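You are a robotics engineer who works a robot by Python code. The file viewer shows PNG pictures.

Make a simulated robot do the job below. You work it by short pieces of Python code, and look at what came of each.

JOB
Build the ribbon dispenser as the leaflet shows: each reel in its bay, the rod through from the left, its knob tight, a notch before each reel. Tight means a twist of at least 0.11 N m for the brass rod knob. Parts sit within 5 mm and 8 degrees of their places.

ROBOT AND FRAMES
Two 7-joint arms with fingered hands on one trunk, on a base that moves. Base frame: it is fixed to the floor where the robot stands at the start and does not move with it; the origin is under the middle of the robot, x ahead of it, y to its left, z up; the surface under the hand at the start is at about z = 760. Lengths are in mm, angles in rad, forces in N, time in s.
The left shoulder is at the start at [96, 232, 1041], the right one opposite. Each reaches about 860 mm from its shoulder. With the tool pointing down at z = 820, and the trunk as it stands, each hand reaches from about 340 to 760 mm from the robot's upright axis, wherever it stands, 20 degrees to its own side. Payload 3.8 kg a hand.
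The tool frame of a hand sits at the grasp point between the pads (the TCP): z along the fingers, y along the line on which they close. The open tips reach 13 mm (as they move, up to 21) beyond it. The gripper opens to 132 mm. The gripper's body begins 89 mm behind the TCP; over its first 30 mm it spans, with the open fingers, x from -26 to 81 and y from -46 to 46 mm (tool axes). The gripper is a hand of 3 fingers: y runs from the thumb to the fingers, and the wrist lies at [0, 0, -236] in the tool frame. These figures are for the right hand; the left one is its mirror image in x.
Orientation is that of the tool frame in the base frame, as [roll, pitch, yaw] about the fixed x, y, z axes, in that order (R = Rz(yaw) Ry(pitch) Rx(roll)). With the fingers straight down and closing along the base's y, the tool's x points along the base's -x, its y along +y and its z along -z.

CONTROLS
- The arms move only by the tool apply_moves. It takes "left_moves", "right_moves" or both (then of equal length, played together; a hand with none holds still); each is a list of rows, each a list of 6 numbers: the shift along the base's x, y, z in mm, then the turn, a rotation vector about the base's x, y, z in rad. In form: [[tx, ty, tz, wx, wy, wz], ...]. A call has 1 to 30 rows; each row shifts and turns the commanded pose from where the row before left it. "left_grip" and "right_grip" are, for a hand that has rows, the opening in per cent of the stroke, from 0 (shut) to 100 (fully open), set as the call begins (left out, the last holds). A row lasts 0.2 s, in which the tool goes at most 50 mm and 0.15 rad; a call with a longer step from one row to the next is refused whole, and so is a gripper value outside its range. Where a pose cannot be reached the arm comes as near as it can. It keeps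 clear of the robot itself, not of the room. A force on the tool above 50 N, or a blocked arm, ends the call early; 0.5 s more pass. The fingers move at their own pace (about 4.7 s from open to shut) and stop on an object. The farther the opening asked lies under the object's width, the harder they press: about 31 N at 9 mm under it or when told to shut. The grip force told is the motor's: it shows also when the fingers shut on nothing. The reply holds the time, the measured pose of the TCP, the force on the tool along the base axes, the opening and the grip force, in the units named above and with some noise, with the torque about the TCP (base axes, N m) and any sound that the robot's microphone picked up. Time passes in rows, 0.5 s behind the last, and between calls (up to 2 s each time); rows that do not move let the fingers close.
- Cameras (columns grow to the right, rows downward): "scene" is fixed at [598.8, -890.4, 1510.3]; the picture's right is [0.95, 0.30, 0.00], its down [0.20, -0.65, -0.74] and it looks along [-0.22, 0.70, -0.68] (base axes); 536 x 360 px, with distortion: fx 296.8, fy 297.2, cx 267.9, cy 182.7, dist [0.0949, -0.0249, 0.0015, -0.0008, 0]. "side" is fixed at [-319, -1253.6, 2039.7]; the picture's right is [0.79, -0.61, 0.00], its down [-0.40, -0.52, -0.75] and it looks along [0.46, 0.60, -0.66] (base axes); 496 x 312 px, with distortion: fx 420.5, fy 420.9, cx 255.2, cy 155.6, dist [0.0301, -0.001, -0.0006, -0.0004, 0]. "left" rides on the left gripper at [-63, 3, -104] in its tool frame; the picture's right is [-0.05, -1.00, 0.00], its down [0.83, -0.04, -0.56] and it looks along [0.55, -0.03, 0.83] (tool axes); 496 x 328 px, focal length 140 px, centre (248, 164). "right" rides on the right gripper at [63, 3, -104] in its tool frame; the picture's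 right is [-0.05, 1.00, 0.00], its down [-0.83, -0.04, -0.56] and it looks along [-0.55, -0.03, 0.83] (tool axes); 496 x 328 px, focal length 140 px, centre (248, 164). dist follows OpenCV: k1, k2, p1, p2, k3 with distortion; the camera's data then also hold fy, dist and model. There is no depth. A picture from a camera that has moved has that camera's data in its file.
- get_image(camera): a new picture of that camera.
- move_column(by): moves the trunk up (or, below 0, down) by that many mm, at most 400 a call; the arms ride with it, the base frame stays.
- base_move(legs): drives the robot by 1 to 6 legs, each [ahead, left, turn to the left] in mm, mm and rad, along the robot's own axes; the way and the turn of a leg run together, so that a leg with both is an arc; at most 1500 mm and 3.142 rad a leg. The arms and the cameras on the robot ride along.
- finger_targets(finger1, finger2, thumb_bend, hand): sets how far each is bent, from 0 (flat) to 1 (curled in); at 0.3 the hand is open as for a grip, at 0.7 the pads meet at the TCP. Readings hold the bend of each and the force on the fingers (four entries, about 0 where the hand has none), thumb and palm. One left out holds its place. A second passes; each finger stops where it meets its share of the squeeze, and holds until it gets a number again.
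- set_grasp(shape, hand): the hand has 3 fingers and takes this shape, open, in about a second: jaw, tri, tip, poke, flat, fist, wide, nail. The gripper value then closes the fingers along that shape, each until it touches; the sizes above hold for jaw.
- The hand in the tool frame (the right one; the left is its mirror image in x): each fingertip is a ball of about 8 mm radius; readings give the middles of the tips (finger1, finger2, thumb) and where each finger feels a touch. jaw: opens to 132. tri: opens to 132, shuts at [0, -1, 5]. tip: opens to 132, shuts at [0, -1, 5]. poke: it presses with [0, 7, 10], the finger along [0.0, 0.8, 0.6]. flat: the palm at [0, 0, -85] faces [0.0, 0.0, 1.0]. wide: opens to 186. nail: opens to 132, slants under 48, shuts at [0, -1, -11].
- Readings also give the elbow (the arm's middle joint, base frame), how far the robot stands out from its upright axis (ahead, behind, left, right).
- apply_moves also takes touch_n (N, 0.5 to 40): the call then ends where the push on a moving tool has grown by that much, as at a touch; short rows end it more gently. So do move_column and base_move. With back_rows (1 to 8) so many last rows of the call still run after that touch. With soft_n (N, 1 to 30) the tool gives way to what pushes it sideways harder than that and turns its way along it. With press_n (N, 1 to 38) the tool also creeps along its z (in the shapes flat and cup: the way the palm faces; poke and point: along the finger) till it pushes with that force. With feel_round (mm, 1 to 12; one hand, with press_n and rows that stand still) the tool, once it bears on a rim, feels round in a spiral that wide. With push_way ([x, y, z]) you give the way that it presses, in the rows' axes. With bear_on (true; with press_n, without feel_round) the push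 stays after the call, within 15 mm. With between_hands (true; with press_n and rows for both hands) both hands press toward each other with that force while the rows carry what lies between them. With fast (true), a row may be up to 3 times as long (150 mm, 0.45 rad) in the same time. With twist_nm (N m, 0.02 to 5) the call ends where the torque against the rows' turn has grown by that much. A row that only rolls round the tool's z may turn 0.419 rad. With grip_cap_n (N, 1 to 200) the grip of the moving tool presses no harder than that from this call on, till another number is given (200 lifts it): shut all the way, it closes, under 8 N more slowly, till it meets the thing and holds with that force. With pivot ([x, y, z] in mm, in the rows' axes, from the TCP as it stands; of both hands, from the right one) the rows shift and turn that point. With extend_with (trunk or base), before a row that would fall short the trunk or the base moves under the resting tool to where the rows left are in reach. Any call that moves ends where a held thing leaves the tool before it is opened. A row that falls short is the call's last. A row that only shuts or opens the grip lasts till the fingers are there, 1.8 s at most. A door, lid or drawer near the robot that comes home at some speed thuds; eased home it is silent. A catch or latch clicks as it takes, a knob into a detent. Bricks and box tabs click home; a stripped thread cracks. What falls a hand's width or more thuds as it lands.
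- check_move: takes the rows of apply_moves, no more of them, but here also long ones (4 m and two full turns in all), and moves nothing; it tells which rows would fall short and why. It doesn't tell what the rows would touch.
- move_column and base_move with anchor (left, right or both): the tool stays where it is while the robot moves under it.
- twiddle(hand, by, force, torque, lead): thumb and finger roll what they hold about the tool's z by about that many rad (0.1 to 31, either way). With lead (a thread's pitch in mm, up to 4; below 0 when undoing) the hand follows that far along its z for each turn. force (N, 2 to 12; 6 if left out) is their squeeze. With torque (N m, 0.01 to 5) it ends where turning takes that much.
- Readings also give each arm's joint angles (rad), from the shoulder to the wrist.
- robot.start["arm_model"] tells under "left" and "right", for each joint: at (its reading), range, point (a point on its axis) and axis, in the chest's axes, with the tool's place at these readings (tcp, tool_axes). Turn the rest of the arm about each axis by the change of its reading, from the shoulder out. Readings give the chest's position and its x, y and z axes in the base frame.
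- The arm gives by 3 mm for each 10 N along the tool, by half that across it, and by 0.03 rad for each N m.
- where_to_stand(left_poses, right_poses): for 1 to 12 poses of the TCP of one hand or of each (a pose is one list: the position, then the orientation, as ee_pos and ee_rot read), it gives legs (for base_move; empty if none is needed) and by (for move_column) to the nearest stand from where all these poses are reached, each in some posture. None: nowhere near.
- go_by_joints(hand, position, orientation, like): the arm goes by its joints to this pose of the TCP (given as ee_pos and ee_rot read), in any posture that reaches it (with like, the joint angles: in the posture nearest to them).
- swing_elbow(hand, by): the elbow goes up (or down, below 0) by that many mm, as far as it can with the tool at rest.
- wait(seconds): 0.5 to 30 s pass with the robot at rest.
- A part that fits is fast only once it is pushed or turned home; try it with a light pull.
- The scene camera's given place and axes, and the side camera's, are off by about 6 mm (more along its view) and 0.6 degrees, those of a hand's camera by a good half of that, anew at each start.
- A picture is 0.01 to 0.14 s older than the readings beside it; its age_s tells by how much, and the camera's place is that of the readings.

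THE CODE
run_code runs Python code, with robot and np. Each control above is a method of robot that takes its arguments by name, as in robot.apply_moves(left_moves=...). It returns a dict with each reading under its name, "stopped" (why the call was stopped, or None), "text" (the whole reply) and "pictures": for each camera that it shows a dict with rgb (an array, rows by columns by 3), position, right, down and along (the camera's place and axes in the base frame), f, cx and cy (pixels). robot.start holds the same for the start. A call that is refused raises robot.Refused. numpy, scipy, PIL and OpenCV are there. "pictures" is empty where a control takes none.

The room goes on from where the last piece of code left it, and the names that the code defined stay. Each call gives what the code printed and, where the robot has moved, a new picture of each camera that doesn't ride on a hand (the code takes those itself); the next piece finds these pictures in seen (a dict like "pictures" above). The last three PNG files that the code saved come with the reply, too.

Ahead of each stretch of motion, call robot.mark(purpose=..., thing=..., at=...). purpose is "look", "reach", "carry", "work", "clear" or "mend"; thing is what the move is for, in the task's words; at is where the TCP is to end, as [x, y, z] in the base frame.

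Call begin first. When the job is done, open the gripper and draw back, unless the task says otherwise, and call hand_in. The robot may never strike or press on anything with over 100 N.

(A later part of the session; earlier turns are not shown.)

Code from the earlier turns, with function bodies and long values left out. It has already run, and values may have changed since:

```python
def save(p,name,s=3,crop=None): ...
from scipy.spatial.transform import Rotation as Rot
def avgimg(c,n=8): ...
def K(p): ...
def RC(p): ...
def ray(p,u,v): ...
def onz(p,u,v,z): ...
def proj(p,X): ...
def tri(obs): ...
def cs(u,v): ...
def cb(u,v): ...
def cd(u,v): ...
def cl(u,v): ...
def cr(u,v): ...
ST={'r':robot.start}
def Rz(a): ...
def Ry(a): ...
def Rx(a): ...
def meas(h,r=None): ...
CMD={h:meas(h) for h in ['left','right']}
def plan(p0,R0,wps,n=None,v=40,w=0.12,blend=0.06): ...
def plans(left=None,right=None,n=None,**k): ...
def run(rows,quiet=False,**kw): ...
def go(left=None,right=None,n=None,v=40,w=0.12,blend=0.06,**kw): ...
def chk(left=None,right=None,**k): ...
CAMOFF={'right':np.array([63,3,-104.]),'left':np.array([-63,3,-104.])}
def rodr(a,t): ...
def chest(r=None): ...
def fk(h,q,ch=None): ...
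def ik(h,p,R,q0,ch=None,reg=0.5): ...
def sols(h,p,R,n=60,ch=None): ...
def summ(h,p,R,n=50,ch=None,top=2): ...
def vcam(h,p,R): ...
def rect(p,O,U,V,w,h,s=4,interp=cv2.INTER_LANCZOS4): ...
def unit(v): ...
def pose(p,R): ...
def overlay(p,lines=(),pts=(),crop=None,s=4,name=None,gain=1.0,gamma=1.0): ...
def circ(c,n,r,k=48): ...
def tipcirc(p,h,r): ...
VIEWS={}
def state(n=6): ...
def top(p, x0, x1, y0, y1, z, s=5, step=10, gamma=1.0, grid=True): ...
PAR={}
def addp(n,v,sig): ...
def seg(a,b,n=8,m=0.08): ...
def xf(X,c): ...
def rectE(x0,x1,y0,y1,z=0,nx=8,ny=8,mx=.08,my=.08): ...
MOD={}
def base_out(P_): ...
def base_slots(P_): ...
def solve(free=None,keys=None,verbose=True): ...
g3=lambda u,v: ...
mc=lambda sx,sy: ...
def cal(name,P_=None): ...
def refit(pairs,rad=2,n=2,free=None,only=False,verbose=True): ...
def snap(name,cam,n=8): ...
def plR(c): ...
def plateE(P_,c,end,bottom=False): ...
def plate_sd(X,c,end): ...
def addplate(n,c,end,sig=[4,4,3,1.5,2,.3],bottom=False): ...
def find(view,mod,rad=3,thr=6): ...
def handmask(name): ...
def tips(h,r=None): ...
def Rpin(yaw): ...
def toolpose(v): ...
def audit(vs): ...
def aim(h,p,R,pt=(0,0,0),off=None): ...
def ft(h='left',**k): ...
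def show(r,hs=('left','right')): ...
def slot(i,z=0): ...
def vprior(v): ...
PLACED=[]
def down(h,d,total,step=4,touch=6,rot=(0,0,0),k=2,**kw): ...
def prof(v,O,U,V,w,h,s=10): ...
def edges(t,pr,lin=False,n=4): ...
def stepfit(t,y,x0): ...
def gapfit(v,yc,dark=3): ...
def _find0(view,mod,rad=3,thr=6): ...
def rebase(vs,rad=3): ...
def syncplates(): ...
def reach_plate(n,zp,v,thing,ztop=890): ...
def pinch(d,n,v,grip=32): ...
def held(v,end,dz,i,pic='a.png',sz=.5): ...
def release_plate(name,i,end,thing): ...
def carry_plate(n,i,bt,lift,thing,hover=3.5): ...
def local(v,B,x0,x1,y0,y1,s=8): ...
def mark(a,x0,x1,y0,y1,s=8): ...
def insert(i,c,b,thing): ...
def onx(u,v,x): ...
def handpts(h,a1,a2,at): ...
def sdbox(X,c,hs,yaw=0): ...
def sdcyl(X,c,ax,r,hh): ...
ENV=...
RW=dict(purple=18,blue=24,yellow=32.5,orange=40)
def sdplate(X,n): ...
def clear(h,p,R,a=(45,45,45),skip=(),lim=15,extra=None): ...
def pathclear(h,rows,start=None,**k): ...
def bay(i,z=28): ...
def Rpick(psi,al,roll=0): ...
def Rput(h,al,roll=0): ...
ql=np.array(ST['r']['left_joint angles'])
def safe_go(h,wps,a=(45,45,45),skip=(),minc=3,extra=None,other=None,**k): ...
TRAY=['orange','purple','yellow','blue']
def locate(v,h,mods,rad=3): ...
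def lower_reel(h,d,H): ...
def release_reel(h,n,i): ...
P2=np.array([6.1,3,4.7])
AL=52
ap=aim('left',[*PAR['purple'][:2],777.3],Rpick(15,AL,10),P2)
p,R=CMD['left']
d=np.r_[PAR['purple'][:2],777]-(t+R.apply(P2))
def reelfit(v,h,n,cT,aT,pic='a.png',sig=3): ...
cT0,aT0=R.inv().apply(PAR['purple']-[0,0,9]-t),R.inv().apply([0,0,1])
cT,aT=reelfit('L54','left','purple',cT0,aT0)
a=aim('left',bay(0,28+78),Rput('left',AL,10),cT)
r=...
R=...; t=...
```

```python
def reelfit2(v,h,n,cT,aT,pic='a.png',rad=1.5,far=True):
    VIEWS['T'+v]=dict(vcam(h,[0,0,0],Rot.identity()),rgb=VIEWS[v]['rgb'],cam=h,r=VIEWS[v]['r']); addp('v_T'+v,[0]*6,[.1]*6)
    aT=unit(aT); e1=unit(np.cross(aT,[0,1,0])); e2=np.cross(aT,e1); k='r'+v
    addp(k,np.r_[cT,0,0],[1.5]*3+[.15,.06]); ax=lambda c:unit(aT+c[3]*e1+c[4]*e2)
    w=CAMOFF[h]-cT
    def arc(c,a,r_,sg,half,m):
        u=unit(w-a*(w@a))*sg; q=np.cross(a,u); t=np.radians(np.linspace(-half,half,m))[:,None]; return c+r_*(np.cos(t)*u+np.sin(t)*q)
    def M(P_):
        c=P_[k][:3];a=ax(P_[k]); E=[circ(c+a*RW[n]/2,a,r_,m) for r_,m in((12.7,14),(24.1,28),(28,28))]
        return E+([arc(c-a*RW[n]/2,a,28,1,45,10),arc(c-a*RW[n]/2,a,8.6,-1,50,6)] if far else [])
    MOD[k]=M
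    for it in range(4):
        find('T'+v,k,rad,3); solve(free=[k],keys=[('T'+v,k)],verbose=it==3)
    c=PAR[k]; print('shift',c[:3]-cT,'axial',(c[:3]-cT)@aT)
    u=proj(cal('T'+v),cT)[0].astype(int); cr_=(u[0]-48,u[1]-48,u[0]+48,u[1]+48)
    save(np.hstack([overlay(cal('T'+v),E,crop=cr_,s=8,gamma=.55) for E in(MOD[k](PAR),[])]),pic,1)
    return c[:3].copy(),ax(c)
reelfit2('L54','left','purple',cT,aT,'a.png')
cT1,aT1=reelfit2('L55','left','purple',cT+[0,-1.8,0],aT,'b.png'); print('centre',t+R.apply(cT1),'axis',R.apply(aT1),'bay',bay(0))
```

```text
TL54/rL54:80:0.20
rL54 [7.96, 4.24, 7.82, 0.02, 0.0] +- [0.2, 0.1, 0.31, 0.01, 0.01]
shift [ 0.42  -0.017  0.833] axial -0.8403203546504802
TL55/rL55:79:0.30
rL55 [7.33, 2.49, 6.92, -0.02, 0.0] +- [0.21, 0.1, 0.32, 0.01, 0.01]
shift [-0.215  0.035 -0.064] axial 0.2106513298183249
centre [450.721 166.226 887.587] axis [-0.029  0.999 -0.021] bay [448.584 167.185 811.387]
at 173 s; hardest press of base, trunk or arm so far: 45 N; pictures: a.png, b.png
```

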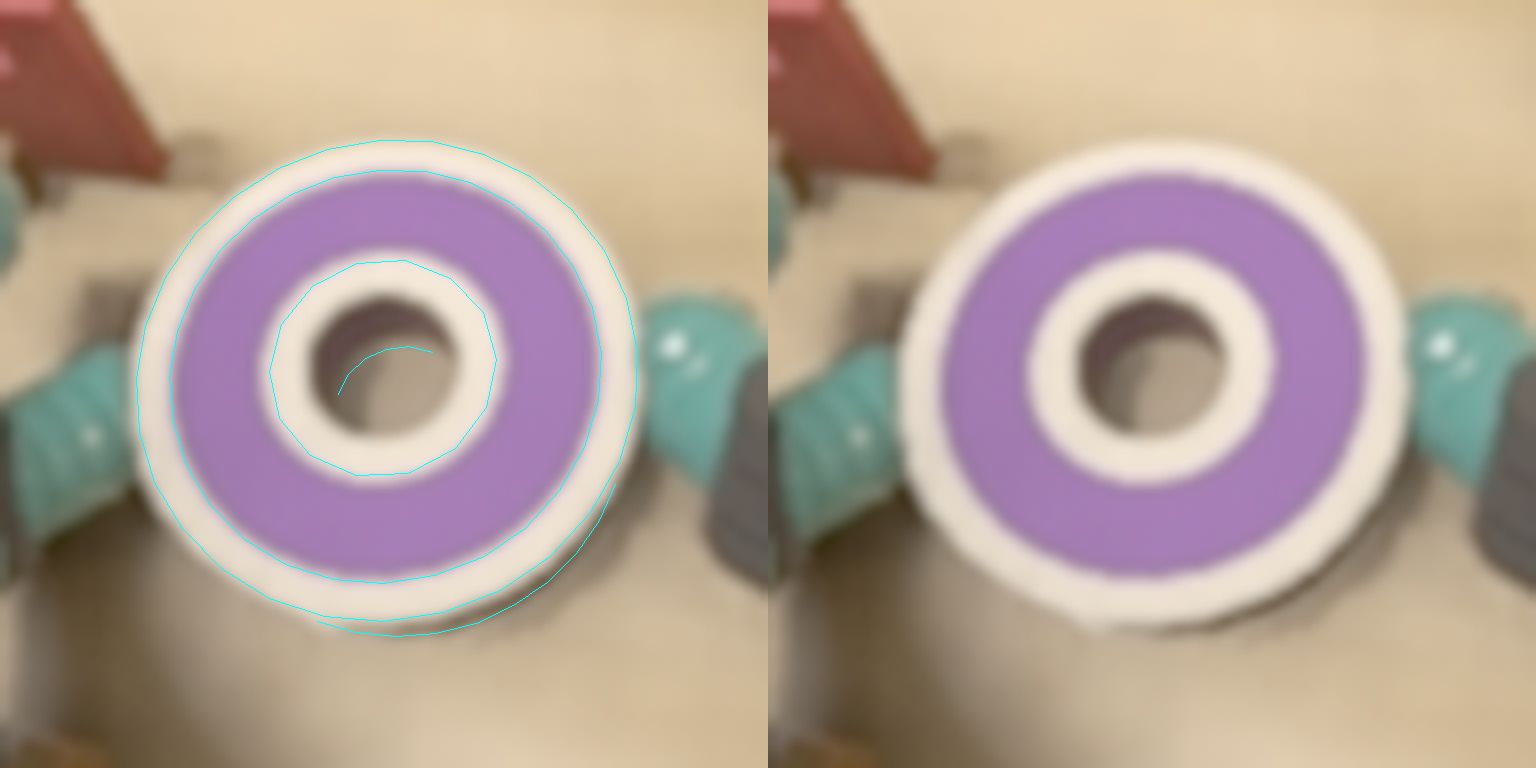

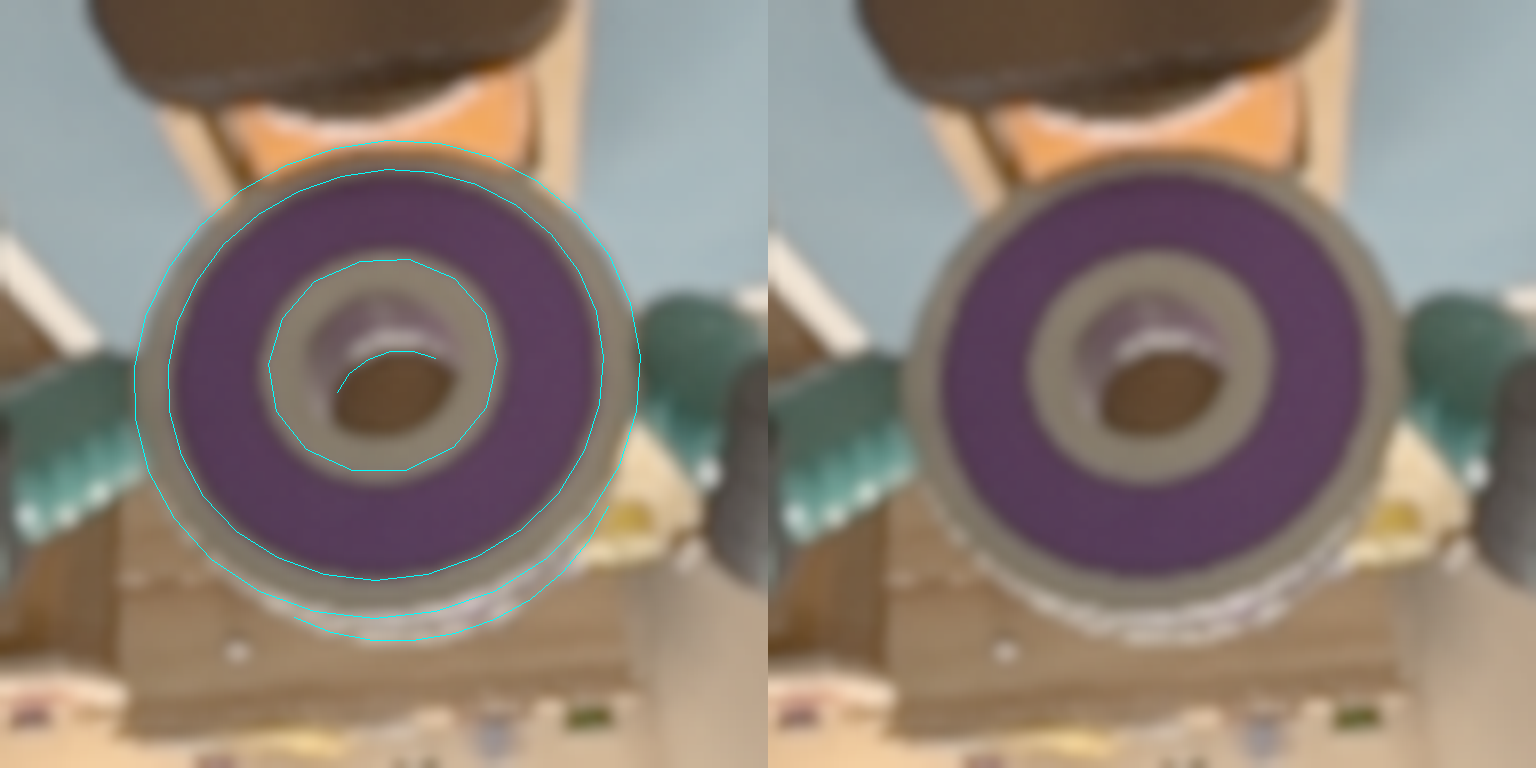

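```python
rows=[[-1.1,0.8,-1.5,0,0,0],[-1.0,0,-3,0,0,0]]+[[0,0,-4.8,0,0,0]]*3+[[0,.4,-4.8,0,0,0]]+[[0,0,-4.7,0,0,0]]*10+[[0,0,-1.5,0,0,0]]*6
z0=meas('left')[0][2]; r=run({'left_moves':rows},touch_n=3.5); print(z0-r['left_ee_pos'][2])
locate('L56','left',['base','mat','e0']); t,R=CMD['left']; print(t+R.apply(cT1))
save(snap('S56','scene'),'b.png',12,(275,100,345,180));save(snap('D56','side'),'c.png',12,(175,100,245,170))
```

```text
t 177.7 stopped: stopped in row 22 (left hand): the force on the tool changed by as much as was asked; the commanded pose now lies on the row's line, as far along as the tool got
  left [452.7, 177.4, 812.9] [-3.0, -0.652, -1.772] F [0.3, -0.3, 1.2] T [-0.01, 0.01, 0.0] w 68.7 g 12.0 ff [0.1, 12.2, 0.0, 0.0, 12.3, 0.1] cmd [452.7, 177.4, 812.9]
  > left_touch: [-, [10.6, 29.9, 6.3], [0.7, -24.4, 4.0]]
76.39999999999998
L56/base:18:0.22 L56/mat:25:0.01 L56/e0:34:0.33
tool [451.824 177.172 812.804] fit-read [-0.876 -0.228 -0.096] fit-cmd [-0.876 -0.228 -0.096] [-0.003 -0.062  0.024]
[448.329 167.479 811.519]
at 178 s; hardest press of base, trunk or arm so far: 45 N; pictures: scene, side, b.png, c.png
```

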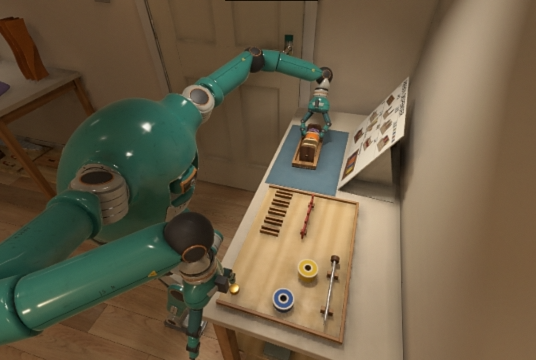

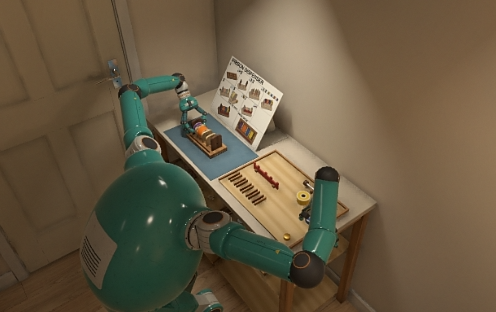

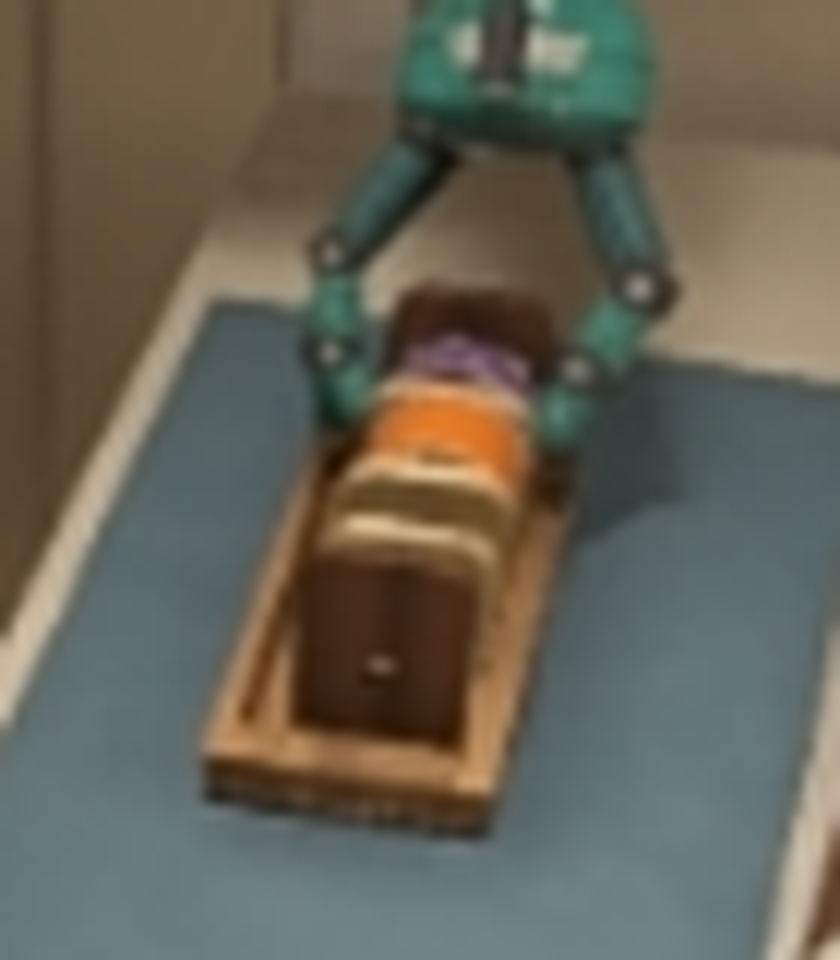

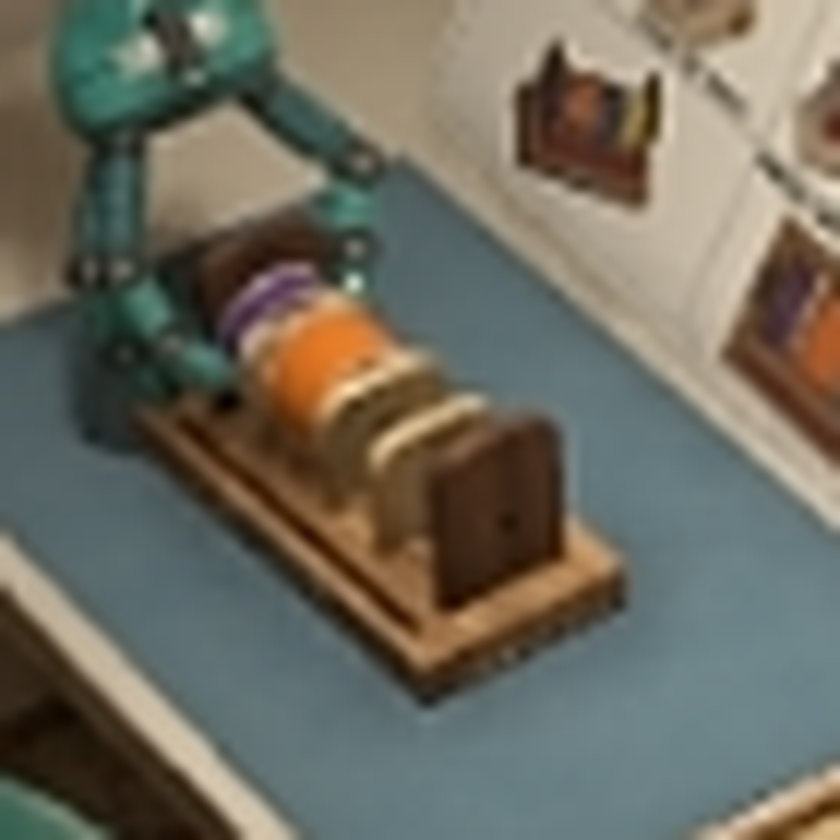

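```python
def release_reel(h,n,i):
    robot.mark(purpose='clear',thing=n+' reel',at=CMD[h][0].round().tolist())
    run({h+'_moves':[[0]*6]},quiet=True,**{h+'_grip':62})
    TRAY.remove(n); ENV[n]=lambda X:sdcyl(X,bay(i),Rz(PAR['base'][3]).apply([0,1,0]),28,RW[n]/2)
release_reel('left','purple',0)
_hp=handpts
def handpts(h,a1,a2,at):
    sx=1 if h=='right' else -1
    return np.r_[_hp(h,a1,a2,at),[[x+dx,sg*(a+(8 if sg<0 else 5)),13.5,1] for x,a,sg in[(12*sx,a1,1),(-12*sx,a2,1),(0,at,-1)] for dx in(-5,5)]]
def otherhand(h):
    p,R=CMD[h]; S_=handpts(h,*abs(np.array(ST['r'][h+'_fingertips'])[:,1])); C=p+R.apply(S_[:,:3])
    ENV['hand']=lambda X:(np.linalg.norm(X[:,None]-C[None],axis=2)-S_[:,3]).min(1)
otherhand('right')
P2=np.array([6.3,3.6,4.7])
for n_,z,i in(('blue',780.5,2),('yellow',788,3)):
    for al in(60,64):
        a=aim('left',bay(i)+[0,z-(PAR[n_][2]-RW[n_]/2),0],Rput('left',al,10),P2); print(n_,al,'put',clear('left',*a,(52,37,31),lim=20))
        for psi in(-10,0):
            a=aim('left',[*PAR[n_][:2],z],Rpick(psi,al,10),P2); print('  ',psi,clear('left',*a,lim=40),clear('left',*a,(18,38,29),lim=3),ik('left',*a,ql,reg=1)[0])
AL=62
ab=aim('left',[*PAR['blue'][:2],780.8],Rpick(-8,AL,10),P2); p,R=CMD['left']
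Wb=[([p[0],p[1],895],R),([500,-200,895],Rpick(35,25)),(ab[0]+[0,60,65],ab[1]),(ab[0]+[0,0,50],ab[1]),(ab[0]+[0,0,22],ab[1])]
rows=plans(left=Wb,blend=.03,n=30); print(pathclear('left',rows,lim=60),robot.check_move(**rows)['text'],len(plans(left=Wb)['left_moves']))
```

```text
blue 60 put {'board': 3.3, 'orange': 10.5, 'e0': 6.3, 'd1': 17.8, 'd2': 3.3, 'd3': 7.3}
   -10 {'table': 6.7, 'tray': 2.4, 'rimR': -6.1, 'knob': 30.9, 'blue': 5.8, 'yellow': 27.5} {'rimR': 1.8, 'blue': -2.8} [ 2.24   0.01  -1.769  1.429 -2.514  1.431  0.285]
   0 {'table': 6.7, 'tray': 2.6, 'rimR': -6.1, 'knob': 33.0, 'blue': 5.8, 'yellow': 29.7, 'hand': 34.2} {'rimR': 2.2, 'blue': -2.8} [ 2.263 -0.106 -1.776  1.252 -2.392  1.511  0.325]
blue 64 put {'board': 5.0, 'orange': 10.0, 'e0': 10.9, 'd2': 3.7, 'd3': 7.3}
   -10 {'table': 7.0, 'tray': 2.6, 'rimR': -6.2, 'knob': 22.9, 'blue': 5.8, 'yellow': 28.1} {'rimR': 2.3, 'blue': -2.8} [ 2.235 -0.011 -1.806  1.433 -2.576  1.466  0.337]
   0 {'table': 7.0, 'tray': 2.7, 'rimR': -6.2, 'knob': 25.0, 'blue': 5.8, 'yellow': 30.2, 'hand': 34.2} {'rimR': 2.0, 'blue': -2.8} [ 2.258 -0.131 -1.813  1.249 -2.443  1.541  0.368]
yellow 60 put {'board': 3.3, 'purple': 18.8, 'orange': 19.0, 'e0': 4.8, 'e4': 15.4, 'd2': 12.4, 'd3': 3.6}
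   -10 {'table': 14.2, 'tray': 8.2, 'comb': 36.9, 'rod': 28.0, 'blue': 9.9, 'yellow': 5.8} {'yellow': -2.8} [ 2.162  0.333 -1.751  1.717 -2.645  1.434  0.253]
   0 {'table': 14.2, 'tray': 8.2, 'rod': 33.0, 'blue': 5.8, 'yellow': 5.8} {'yellow': -2.8} [ 2.203  0.223 -1.766  1.591 -2.518  1.536  0.339]
yellow 64 put {'board': 5.0, 'e0': 14.0, 'e4': 15.4, 'd2': 13.5, 'd3': 4.0}
   -10 {'table': 14.5, 'tray': 8.5, 'comb': 35.9, 'rod': 29.3, 'blue': 9.1, 'yellow': 5.8} {'yellow': -2.8} [ 2.158  0.314 -1.79   1.725 -2.72   1.472  0.308]
   0 {'table': 14.5, 'tray': 8.5, 'rod': 35.1, 'blue': 3.8, 'yellow': 5.8} {'yellow': -2.8} [ 2.201  0.199 -1.805  1.594 -2.576  1.573  0.388]
{'table': (25.9, 0), 'board': (3.5, 0), 'purple': (6.9, 0), 'orange': (20.1, 0), 'e0': (1.8, 3), 'd1': (12.0, 0), 'd2': (32.2, 7), 'd3': (32.3, 8), 'e4': (14.7, 10), 'comb': (40.2, 21), 'yellow': (25.7, 27), 'blue': (10.6, 29), 'tray': (23.3, 29), 'rimR': (13.7, 29), 'hand': (37.5, 29), 'knob': (48.7, 29)} every row is in reach
left fingertips at the last pose, as now bent (base frame): [[530.0, -503.0, 826.0], [518.0, -501.0, 805.0], [501.0, -600.0, 801.0]] 31
at 179 s; hardest press of base, trunk or arm so far: 45 N; pictures: scene, side
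```

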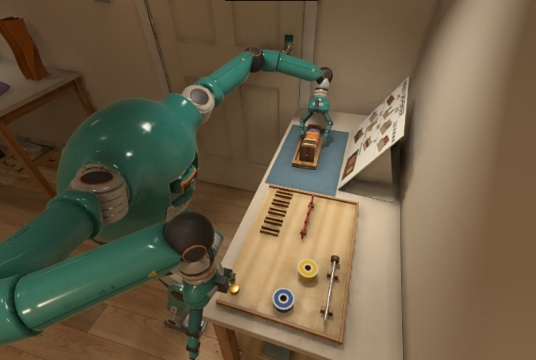

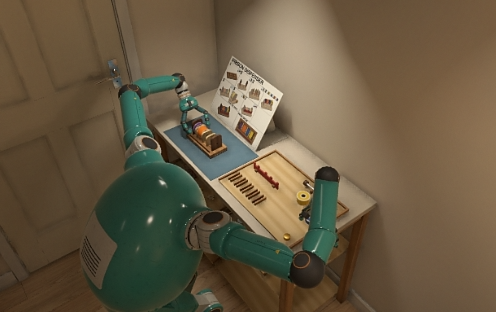

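```python
AL=64
for psi in(-40,-50,-60,-75,-90):
    a=aim('left',[*PAR['blue'][:2],780.8],Rpick(psi,AL,10),P2); print('  ',psi,clear('left',*a,lim=20,skip=['yellow']),ik('left',*a,np.array([2.2,.2,-1.8,1.5,-2.6,1.3,.3]),reg=1))
def reach_reel(n,z,psi,v):
    ag=aim('left',[*PAR[n][:2],z],Rpick(psi,AL,10),P2); p,R=CMD['left']; print(clear('left',*ag))
    robot.mark(purpose='reach',thing=n+' reel',at=ag[0].round().tolist())
    r=safe_go('left',[([p[0],p[1],900],R),([490,-200,900],Rpick(35+psi/2,25)),(ag[0]+[-5,5,70],ag[1]),(ag[0]+[0,0,22],ag[1])],a=(47,47,48),blend=.035,minc=1,left_grip=60,n=30)
    if r:
        locate(v,'left',TRAY+['mat']); overlay(cal(v),sum([MOD[m](PAR) for m in TRAY],[]),s=3,name='a.png')
    return ag
PAR['reeld'][2]=23.9
ag=reach_reel('yellow',788,-12,'L57')
```

```text
-40 {'table': 7.3, 'tray': 1.3, 'rimR': -2.7, 'blue': 5.8} (array([ 2.581,  0.087, -2.249,  1.71 , -2.862,  0.899,  0.782]), np.float64(3.0620106110618965))
   -50 {'table': 7.3, 'tray': 1.3, 'rimR': 0.1, 'blue': 5.8} (array([ 1.597,  0.378, -1.182,  1.728, -2.862,  0.914, -0.776]), np.float64(10.949560329991515))
   -60 {'table': 7.3, 'tray': 1.3, 'rimR': 6.7, 'blue': 5.8} (array([ 1.823,  0.502, -1.466,  1.713, -2.862,  0.623, -0.53 ]), np.float64(0.02495316729951014))
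   -75 {'table': 7.3, 'tray': 1.3, 'rimR': 19.7, 'blue': 5.8} (array([ 2.011,  0.551, -1.698,  1.591, -2.862,  0.174, -0.432]), np.float64(0.009887497537689624))
   -90 {'table': 7.3, 'tray': 1.3, 'blue': 5.8} (array([ 2.103,  0.509, -1.841,  1.375, -2.862, -0.27 , -0.444]), np.float64(0.012199297865924866))
{'table': 14.5, 'tray': 8.5, 'blue': 10.4, 'yellow': 5.8}
rows 30 clear {'board': (3.2, 0), 'purple': (8.9, 0), 'e0': (3.8, 3), 'd1': (13.6, 0), 'yellow': (12.0, 29)}
['every row is in reach']
t 185.7 stopped: None
  left [551.4, -454.6, 817.5] [2.813, 1.087, 2.569] F [-0.7, -0.2, 0.4] T [0.0, 0.01, -0.01] w 78.3 g 0.2 ff [0.1, 0.1, 0.1, 0.0, 0.1, 0.1] cmd [551.1, -454.8, 817.1]
L57/yellow:36:0.11 L57/blue:11:0.09
tool [ 551.594 -454.505  817.566] fit-read [0.194 0.095 0.066] fit-cmd [0.507 0.252 0.491] [-0.32   0.227  0.31 ]
at 186 s; hardest press of base, trunk or arm so far: 45 N; pictures: scene, side, a.png
```

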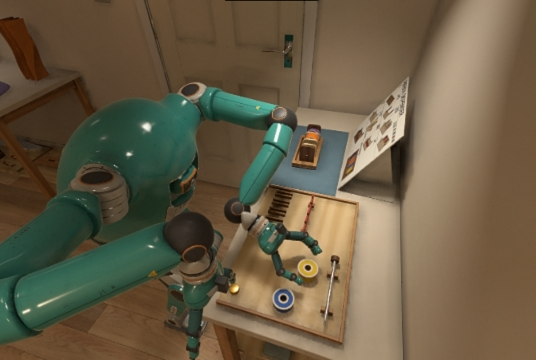

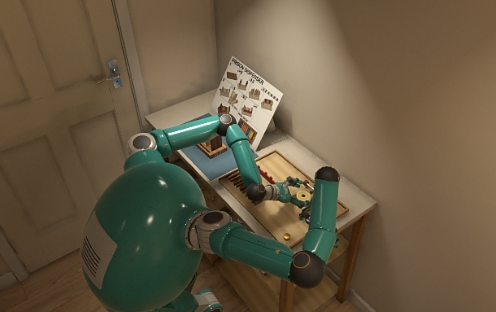

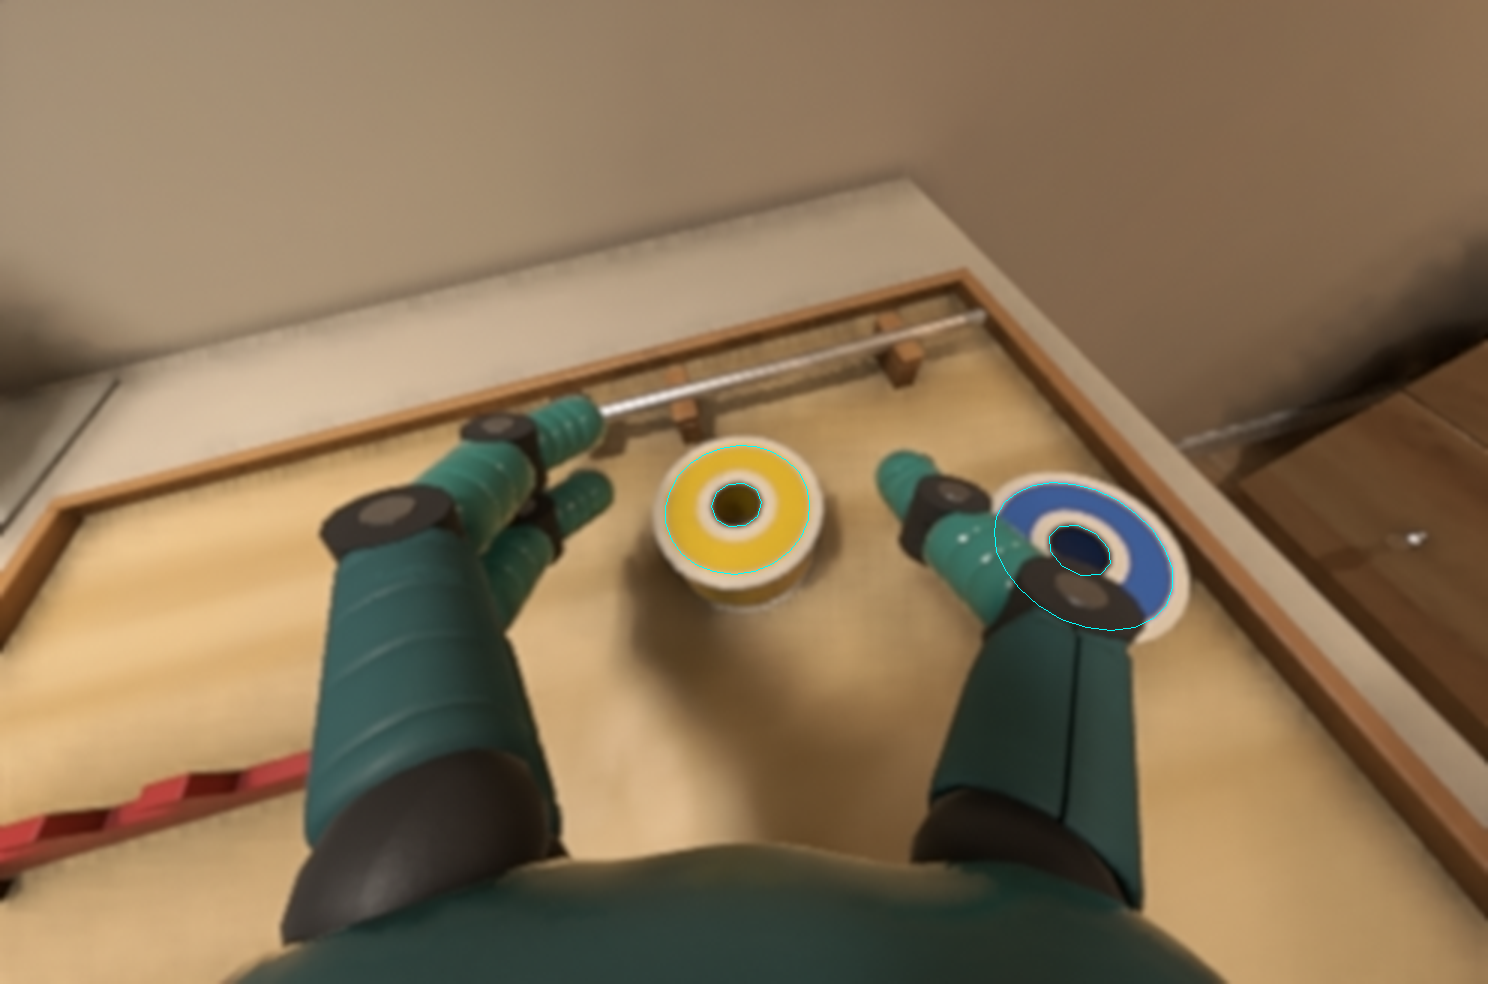

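```python
def grab_reel(n,ag,v):
    r=go(left=[ag],v=12,quiet=True)
    r=run({'left_moves':[[0]*6]*3},left_grip=29); print(r['left_fingertips'],tips('left'))
    r=ft(finger1=0.43); snap(v,'left'); m=meas('left'); t=(m[0]+CMD['left'][0])/2; R=m[1]; CMD['left']=(t,R)
    cT,aT=reelfit(v,'left',n,R.inv().apply(PAR[n]-[0,0,RW[n]/2]-t),R.inv().apply([0,0,1]))
    return cT,aT,min(r['left_finger forces'][1],r['left_finger forces'][4])>5
def carry_reel(n,i,cT,aT,H,v,psi):
    t,R=CMD['left']; a=aim('left',bay(i,28+H),Rput('left',AL,10),cT+[0,-1.3,0])
    robot.mark(purpose='carry',thing=n+' reel',at=(a[0]-[0,0,H]).round().tolist())
    r=safe_go('left',[(t+[0,0,70],R),([490,-220,920],Rpick(35+psi/2,25)),([a[0][0],a[0][1]-10,915],a[1]),a],a=(52,38,30),extra=[np.r_[cT,32]],skip=[n,'tray','table'],minc=-1,blend=.04,v=38,w=.11)
    if r:
        locate(v,'left',['base','mat']+PLACED)
        cT1,aT1=reelfit2(v,'left',n,cT+[0,(r['left_fingertips'][1][1]+r['left_fingertips'][2][1])/2-cT[1],0]*np.array([0,.7,0]),aT,'b.png'); t,R=CMD['left']; print('centre',t+R.apply(cT1),'axis',R.apply(aT1),'bay',bay(i))
        overlay(cal(v),sum([MOD[m](PAR) for m in ['base']+PLACED],[]),crop=(130,0,370,230),s=5,gamma=.6,name='c.png')
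        return cT1,aT1
cT,aT,ok=grab_reel('yellow',ag,'L58')
if ok: cT1,aT1=carry_reel('yellow',3,cT,aT,79,'L59',-12)
```

```text
t 188.4 stopped: None
  left [550.9, -455.8, 795.0] [2.786, 1.086, 2.532] F [0.7, -0.7, 2.2] T [0.03, -0.06, -0.01] w 42.5 g 18.5 ff [8.0, 14.9, 0.0, 0.0, 17.3, 0.0] cmd [551.1, -454.8, 795.1]
  > left_mean force: [-0.08, -0.11, 0.4]
  > left_touch: [[-6.7, 15.2, 10.3], [10.2, 32.8, 5.8], [1.5, -21.5, 3.5]]
  > right_mean force: [0.0, 0.01, 0.09]
[[-12.5, 17.3, 2.4], [11.7, 37.9, 5.8], [-0.4, -27.2, 3.2]] [[ 562.703 -443.242  807.818]
 [ 562.3   -417.963  788.263]
 [ 546.137 -482.215  789.543]]
t 189.4 stopped: None
  left [550.2, -456.2, 793.0] [2.786, 1.086, 2.533] F [1.0, -0.5, -0.6] T [0.02, 0.01, -0.01] w 66.0 g 13.4 ff [0.1, 13.4, 0.1, 0.0, 13.4, 0.0] cmd [551.1, -454.8, 795.1]
  > left_mean force: [-0.23, -0.3, 0.85]
  > left_touch: [-, [10.0, 32.6, 5.7], [0.4, -20.5, 3.4]]
  > right_mean force: [0.05, 0.22, -0.21]
[[-12.2, 53.0, 1.5], [11.7, 37.9, 5.8], [-0.5, -27.4, 3.0]] [0.43, 0.52, 0.58]
TL58/rL58:53:0.10
rL58 [10.09, 5.02, 6.18, 0.0, -0.02] +- [0.3, 0.21, 0.74, 0.01, 0.01]
shift [ 0.218  1.301 -0.494] axial 0.23350191437155815
rows 30 clear {'blue': (14.9, 0), 'e4': (7.0, 29)}
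['every row is in reach']
t 196.0 stopped: None
  left [454.9, 57.5, 892.1] [-3.058, -0.449, -1.733] F [-0.4, -0.6, -1.2] T [-0.01, -0.01, 0.0] w 67.1 g 12.8 ff [0.0, 13.2, 0.1, 0.0, 13.1, 0.0] cmd [457.2, 56.1, 891.9]
  > left_touch: [-, [10.7, 32.8, 5.8], [0.8, -20.3, 2.3]]
L59/base:38:0.09 L59/mat:33:0.12 L59/e4:38:0.40 L59/d2:49:0.19 L59/d3:57:0.20
tool [456.68   56.546 892.451] fit-read [ 1.78  -0.954  0.351] fit-cmd [-0.525  0.4    0.584] [-0.104  0.104  0.171]
TL59/rL59:78:0.20
rL59 [9.82, 4.86, 5.67, -0.02, -0.01] +- [0.18, 0.13, 0.29, 0.01, 0.01]
shift [-0.27  -0.319 -0.505] axial 0.4013619437174867
centre [450.518  45.922 891.252] axis [-0.067  0.998 -0.019] bay [452.109  44.936 811.387]
at 196 s; hardest press of base, trunk or arm so far: 45 N; pictures: scene, side, a.png, b.png, c.png
```

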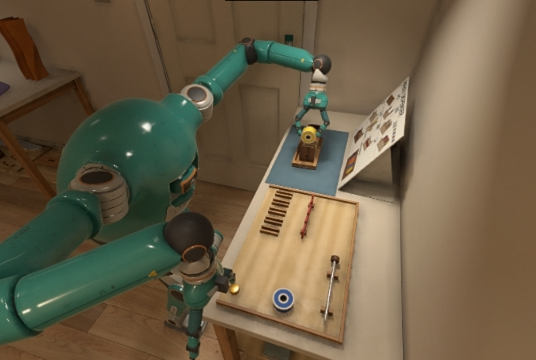

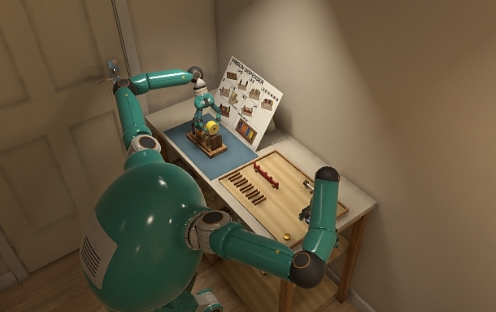

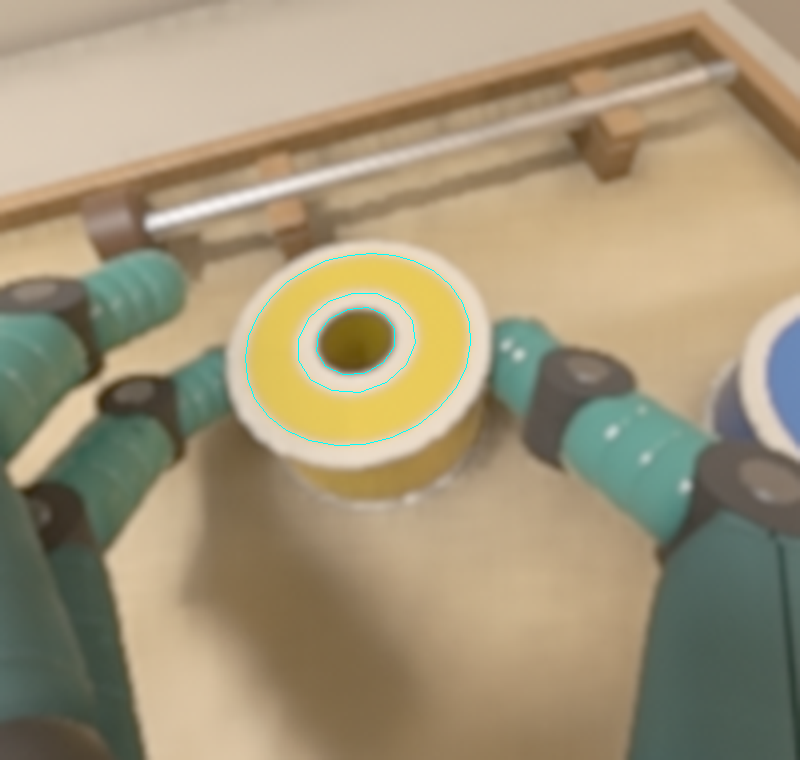

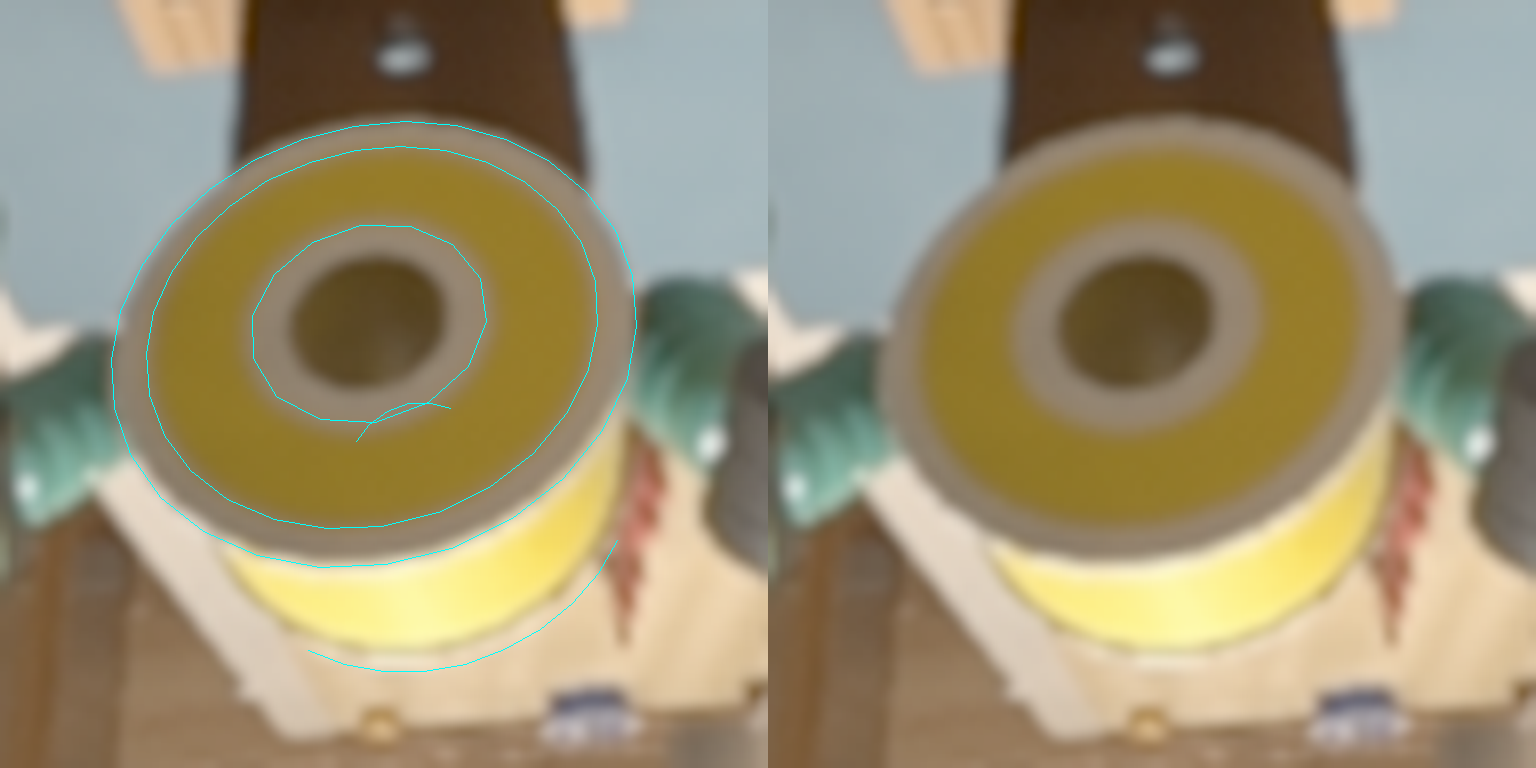

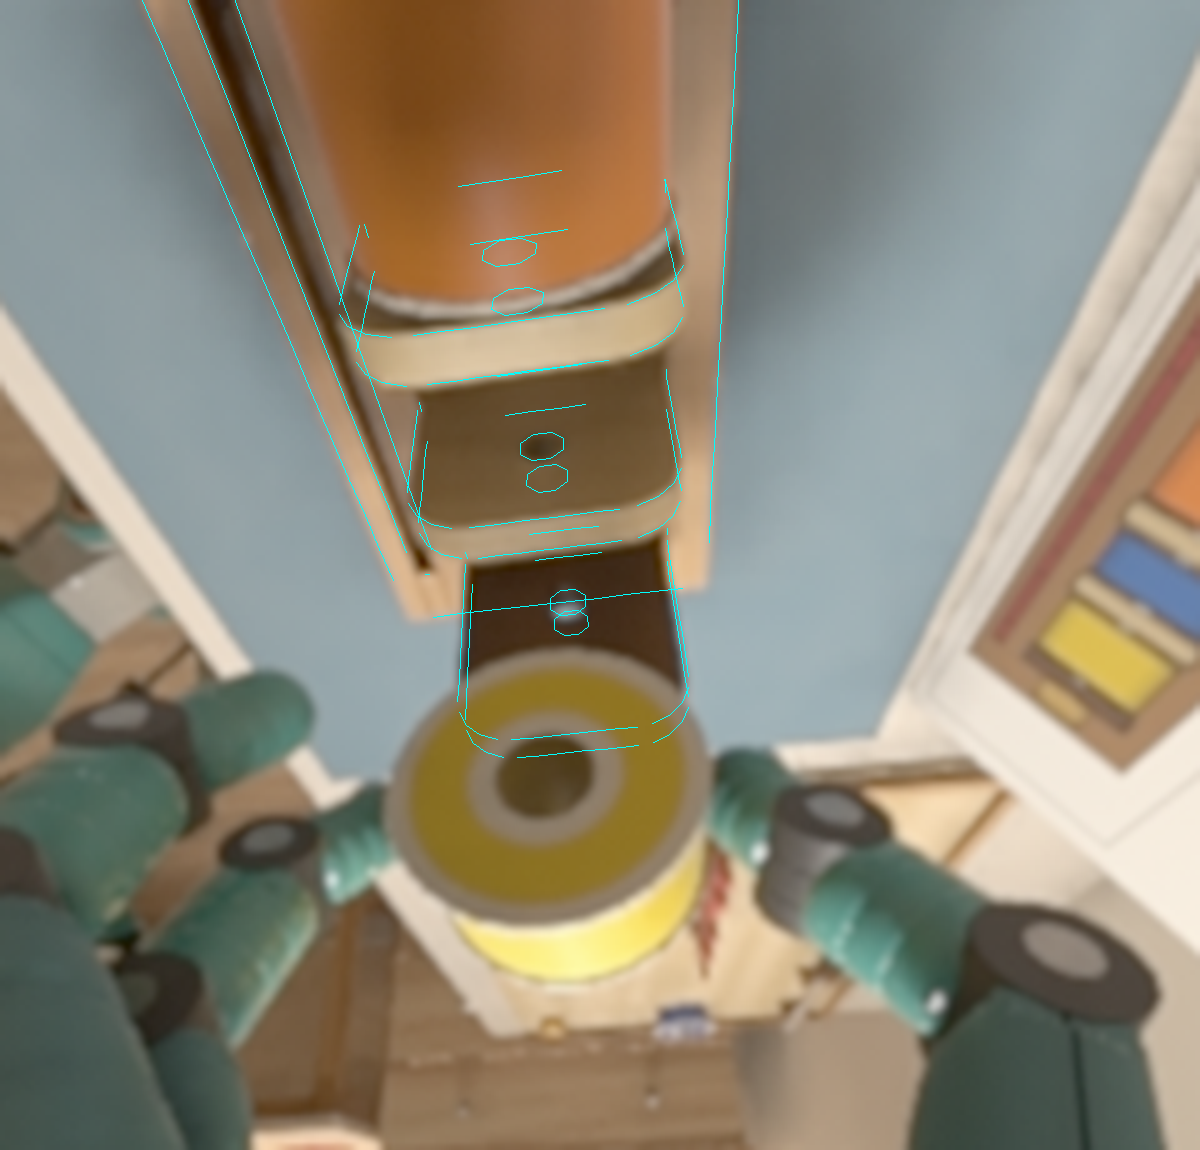

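```python
def lower2(i,cT1,aT1,v):
    t,R=CMD['left']; c=t+R.apply(cT1); ax=R.apply(aT1); w=np.cross(ax,Rz(PAR['base'][3]).apply([0,1,0]))*.75
    d=bay(i)-(t+(Rot.from_rotvec(w)*R).apply(cT1)); H=-d[2]; n=int(np.ceil((H-11)/4.9))
    rows=[[d[0]/2,d[1]/2,-2.5,*(w/2)]]*2+[[0,0,-(H-11)/n,0,0,0]]*n+[[0,0,-1.5,0,0,0]]*6
    r=run({'left_moves':[list(map(float,x)) for x in rows]},touch_n=3.5)
    t,R=meas('left'); c=t+R.apply(cT1); print('centre',c); snap(v,'left'); return c[2]<814
if lower2(3,cT1,aT1,'L60'):
    release_reel('left','yellow',3)
    locate('L61','left',['base','mat']+PLACED)
    save(overlay(cal('L61'),gamma=.6,s=2.5),'a.png',1)
    for psi in(-60,-70,-80):
        ag=aim('left',[*PAR['blue'][:2],781.5],Rpick(psi,AL,10),P2); p,R=CMD['left']
        rows=plans(left=[([p[0],p[1],900],R),([490,-200,900],Rpick(35+psi/2,25)),(ag[0]+[-5,5,70],ag[1]),ag],blend=.035,n=30,w=.14)
        print(psi,clear('left',*ag),pathclear('left',rows),robot.check_move(**rows)['text'].split('\n')[0],np.linalg.norm(np.array(rows['left_moves'])[:,3:],axis=1).max())
```

```text
t 201.1 stopped: stopped in row 23 (left hand): the force on the tool changed by as much as was asked; the commanded pose now lies on the row's line, as far along as the tool got
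  left [458.4, 56.1, 813.4] [-3.068, -0.432, -1.757] F [-0.4, -0.3, 0.8] T [0.01, -0.01, 0.03] w 67.1 g 13.8 ff [0.0, 13.3, 0.0, 0.0, 13.3, 0.0] cmd [458.4, 56.1, 813.4]
  > left_touch: [-, [10.0, 33.1, 6.0], [1.0, -20.2, 3.3]]
centre [451.927  45.681 812.049]
L61/base:16:0.10 L61/mat:27:0.09 L61/e4:36:0.48 L61/d1:10:0.13 L61/d2:33:0.24 L61/d3:31:0.19
tool [458.825  55.066 812.898] fit-read [ 0.325 -1.034 -0.102] fit-cmd [ 0.425 -1.034 -0.502] [-0.064 -0.071  0.164]
-60 {'table': 8.0, 'tray': 2.0, 'rimR': 6.8, 'blue': 5.8} {'board': (7.5, 0), 'yellow': (3.5, 0), 'd2': (10.1, 0), 'd3': (-2.1, 0), 'blue': (5.7, 28), 'rimR': (6.8, 29), 'tray': (2.0, 29), 'table': (8.0, 29)} every row is in reach 0.14580770784689187
-70 {'table': 8.0, 'tray': 2.0, 'blue': 5.8} {'board': (7.5, 0), 'yellow': (3.5, 0), 'd2': (10.1, 0), 'd3': (-2.1, 0), 'blue': (5.5, 28), 'tray': (2.0, 29), 'table': (8.0, 29)} every row is in reach 0.1518494136111799
-80 {'table': 8.0, 'tray': 2.0, 'blue': 5.8} {'board': (7.6, 0), 'yellow': (3.5, 0), 'd2': (10.1, 0), 'd3': (-2.1, 0), 'blue': (5.3, 28), 'tray': (2.0, 29), 'table': (8.0, 29)} every row is in reach 0.15798725958309898
at 203 s; hardest press of base, trunk or arm so far: 45 N; pictures: scene, side, a.png
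```

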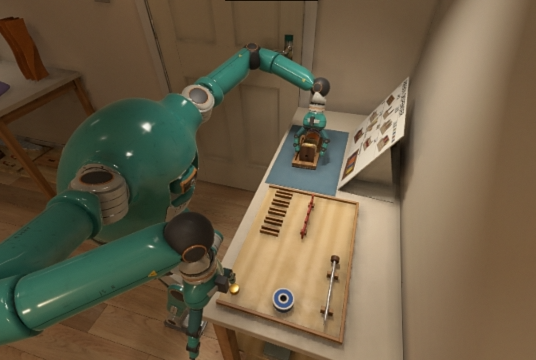

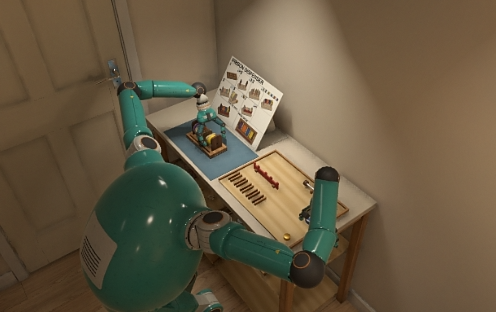

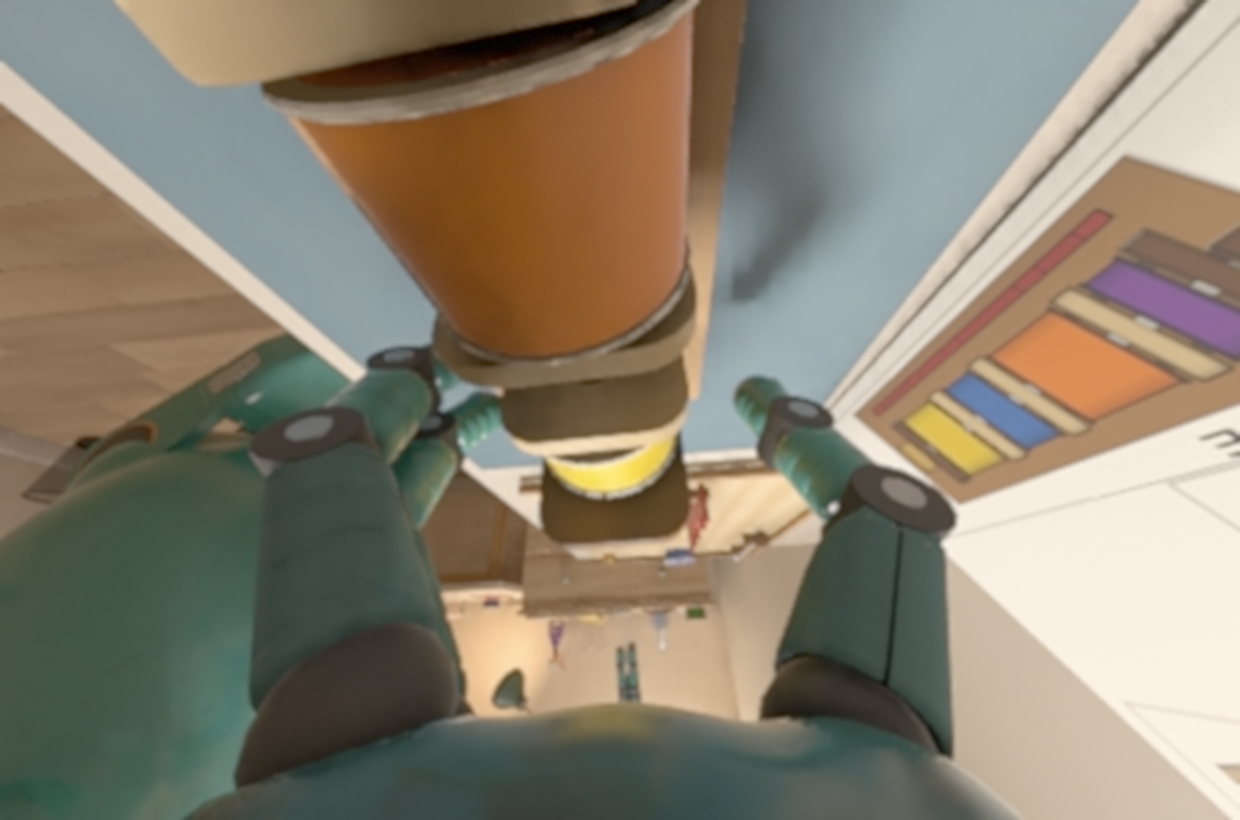

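```python
import inspect
print(CMD['left'][0], meas('left')[0], ST['r']['left_fingertips'], PAR['blue'], list(ENV))
p,R=CMD['left']
for psi in (-60,-65):
    ag=aim('left',[*PAR['blue'][:2],781.5],Rpick(psi,AL,10),P2)
    print(psi, ag[0], clear('left',*ag,a=(47,47,48)))
    wps=[([p[0]-3,p[1],p[2]+15],R),([p[0]-3,p[1],900],R),([490,-200,900],Rpick(35+psi/2,25)),(ag[0]+[-5,5,70],ag[1]),(ag[0]+[0,0,22],ag[1])]
    rows=plans(left=wps,blend=.035); print(len(rows['left_moves']), pathclear('left',rows,a=(48,48,49)))
snap('L62','left'); save(VIEWS['L62'],'a.png',2)
```

```text
[458.825  55.066 812.898] [458.5  56.1 813. ] [[-12.0, 51.5, 5.1], [12.4, 48.9, 4.7], [-0.3, -49.4, 4.6]] [ 510.768 -547.201  791.518] ['table', 'tray', 'rimL', 'rimR', 'rimB', 'rack', 'comb', 'rod', 'knob', 'board', 'leaflet', 'purple', 'blue', 'yellow', 'orange', 'e0', 'e4', 'd1', 'd2', 'd3', 'hand']
-60 [ 505.861 -547.98   788.575] {'table': 7.5, 'tray': 1.5, 'rimR': 5.5, 'blue': 7.7}
35 {'board': (6.9, 0), 'yellow': (6.6, 0), 'd2': (10.8, 0), 'd3': (1.0, 0), 'blue': (13.6, 34)}
-65 [ 505.812 -547.549  788.575] {'table': 7.5, 'tray': 1.5, 'rimR': 9.8, 'blue': 7.7}
36 {'board': (6.9, 0), 'yellow': (6.6, 0), 'd2': (10.8, 0), 'd3': (1.0, 0), 'blue': (13.6, 35)}
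at 203 s; hardest press of base, trunk or arm so far: 45 N; pictures: a.png
```

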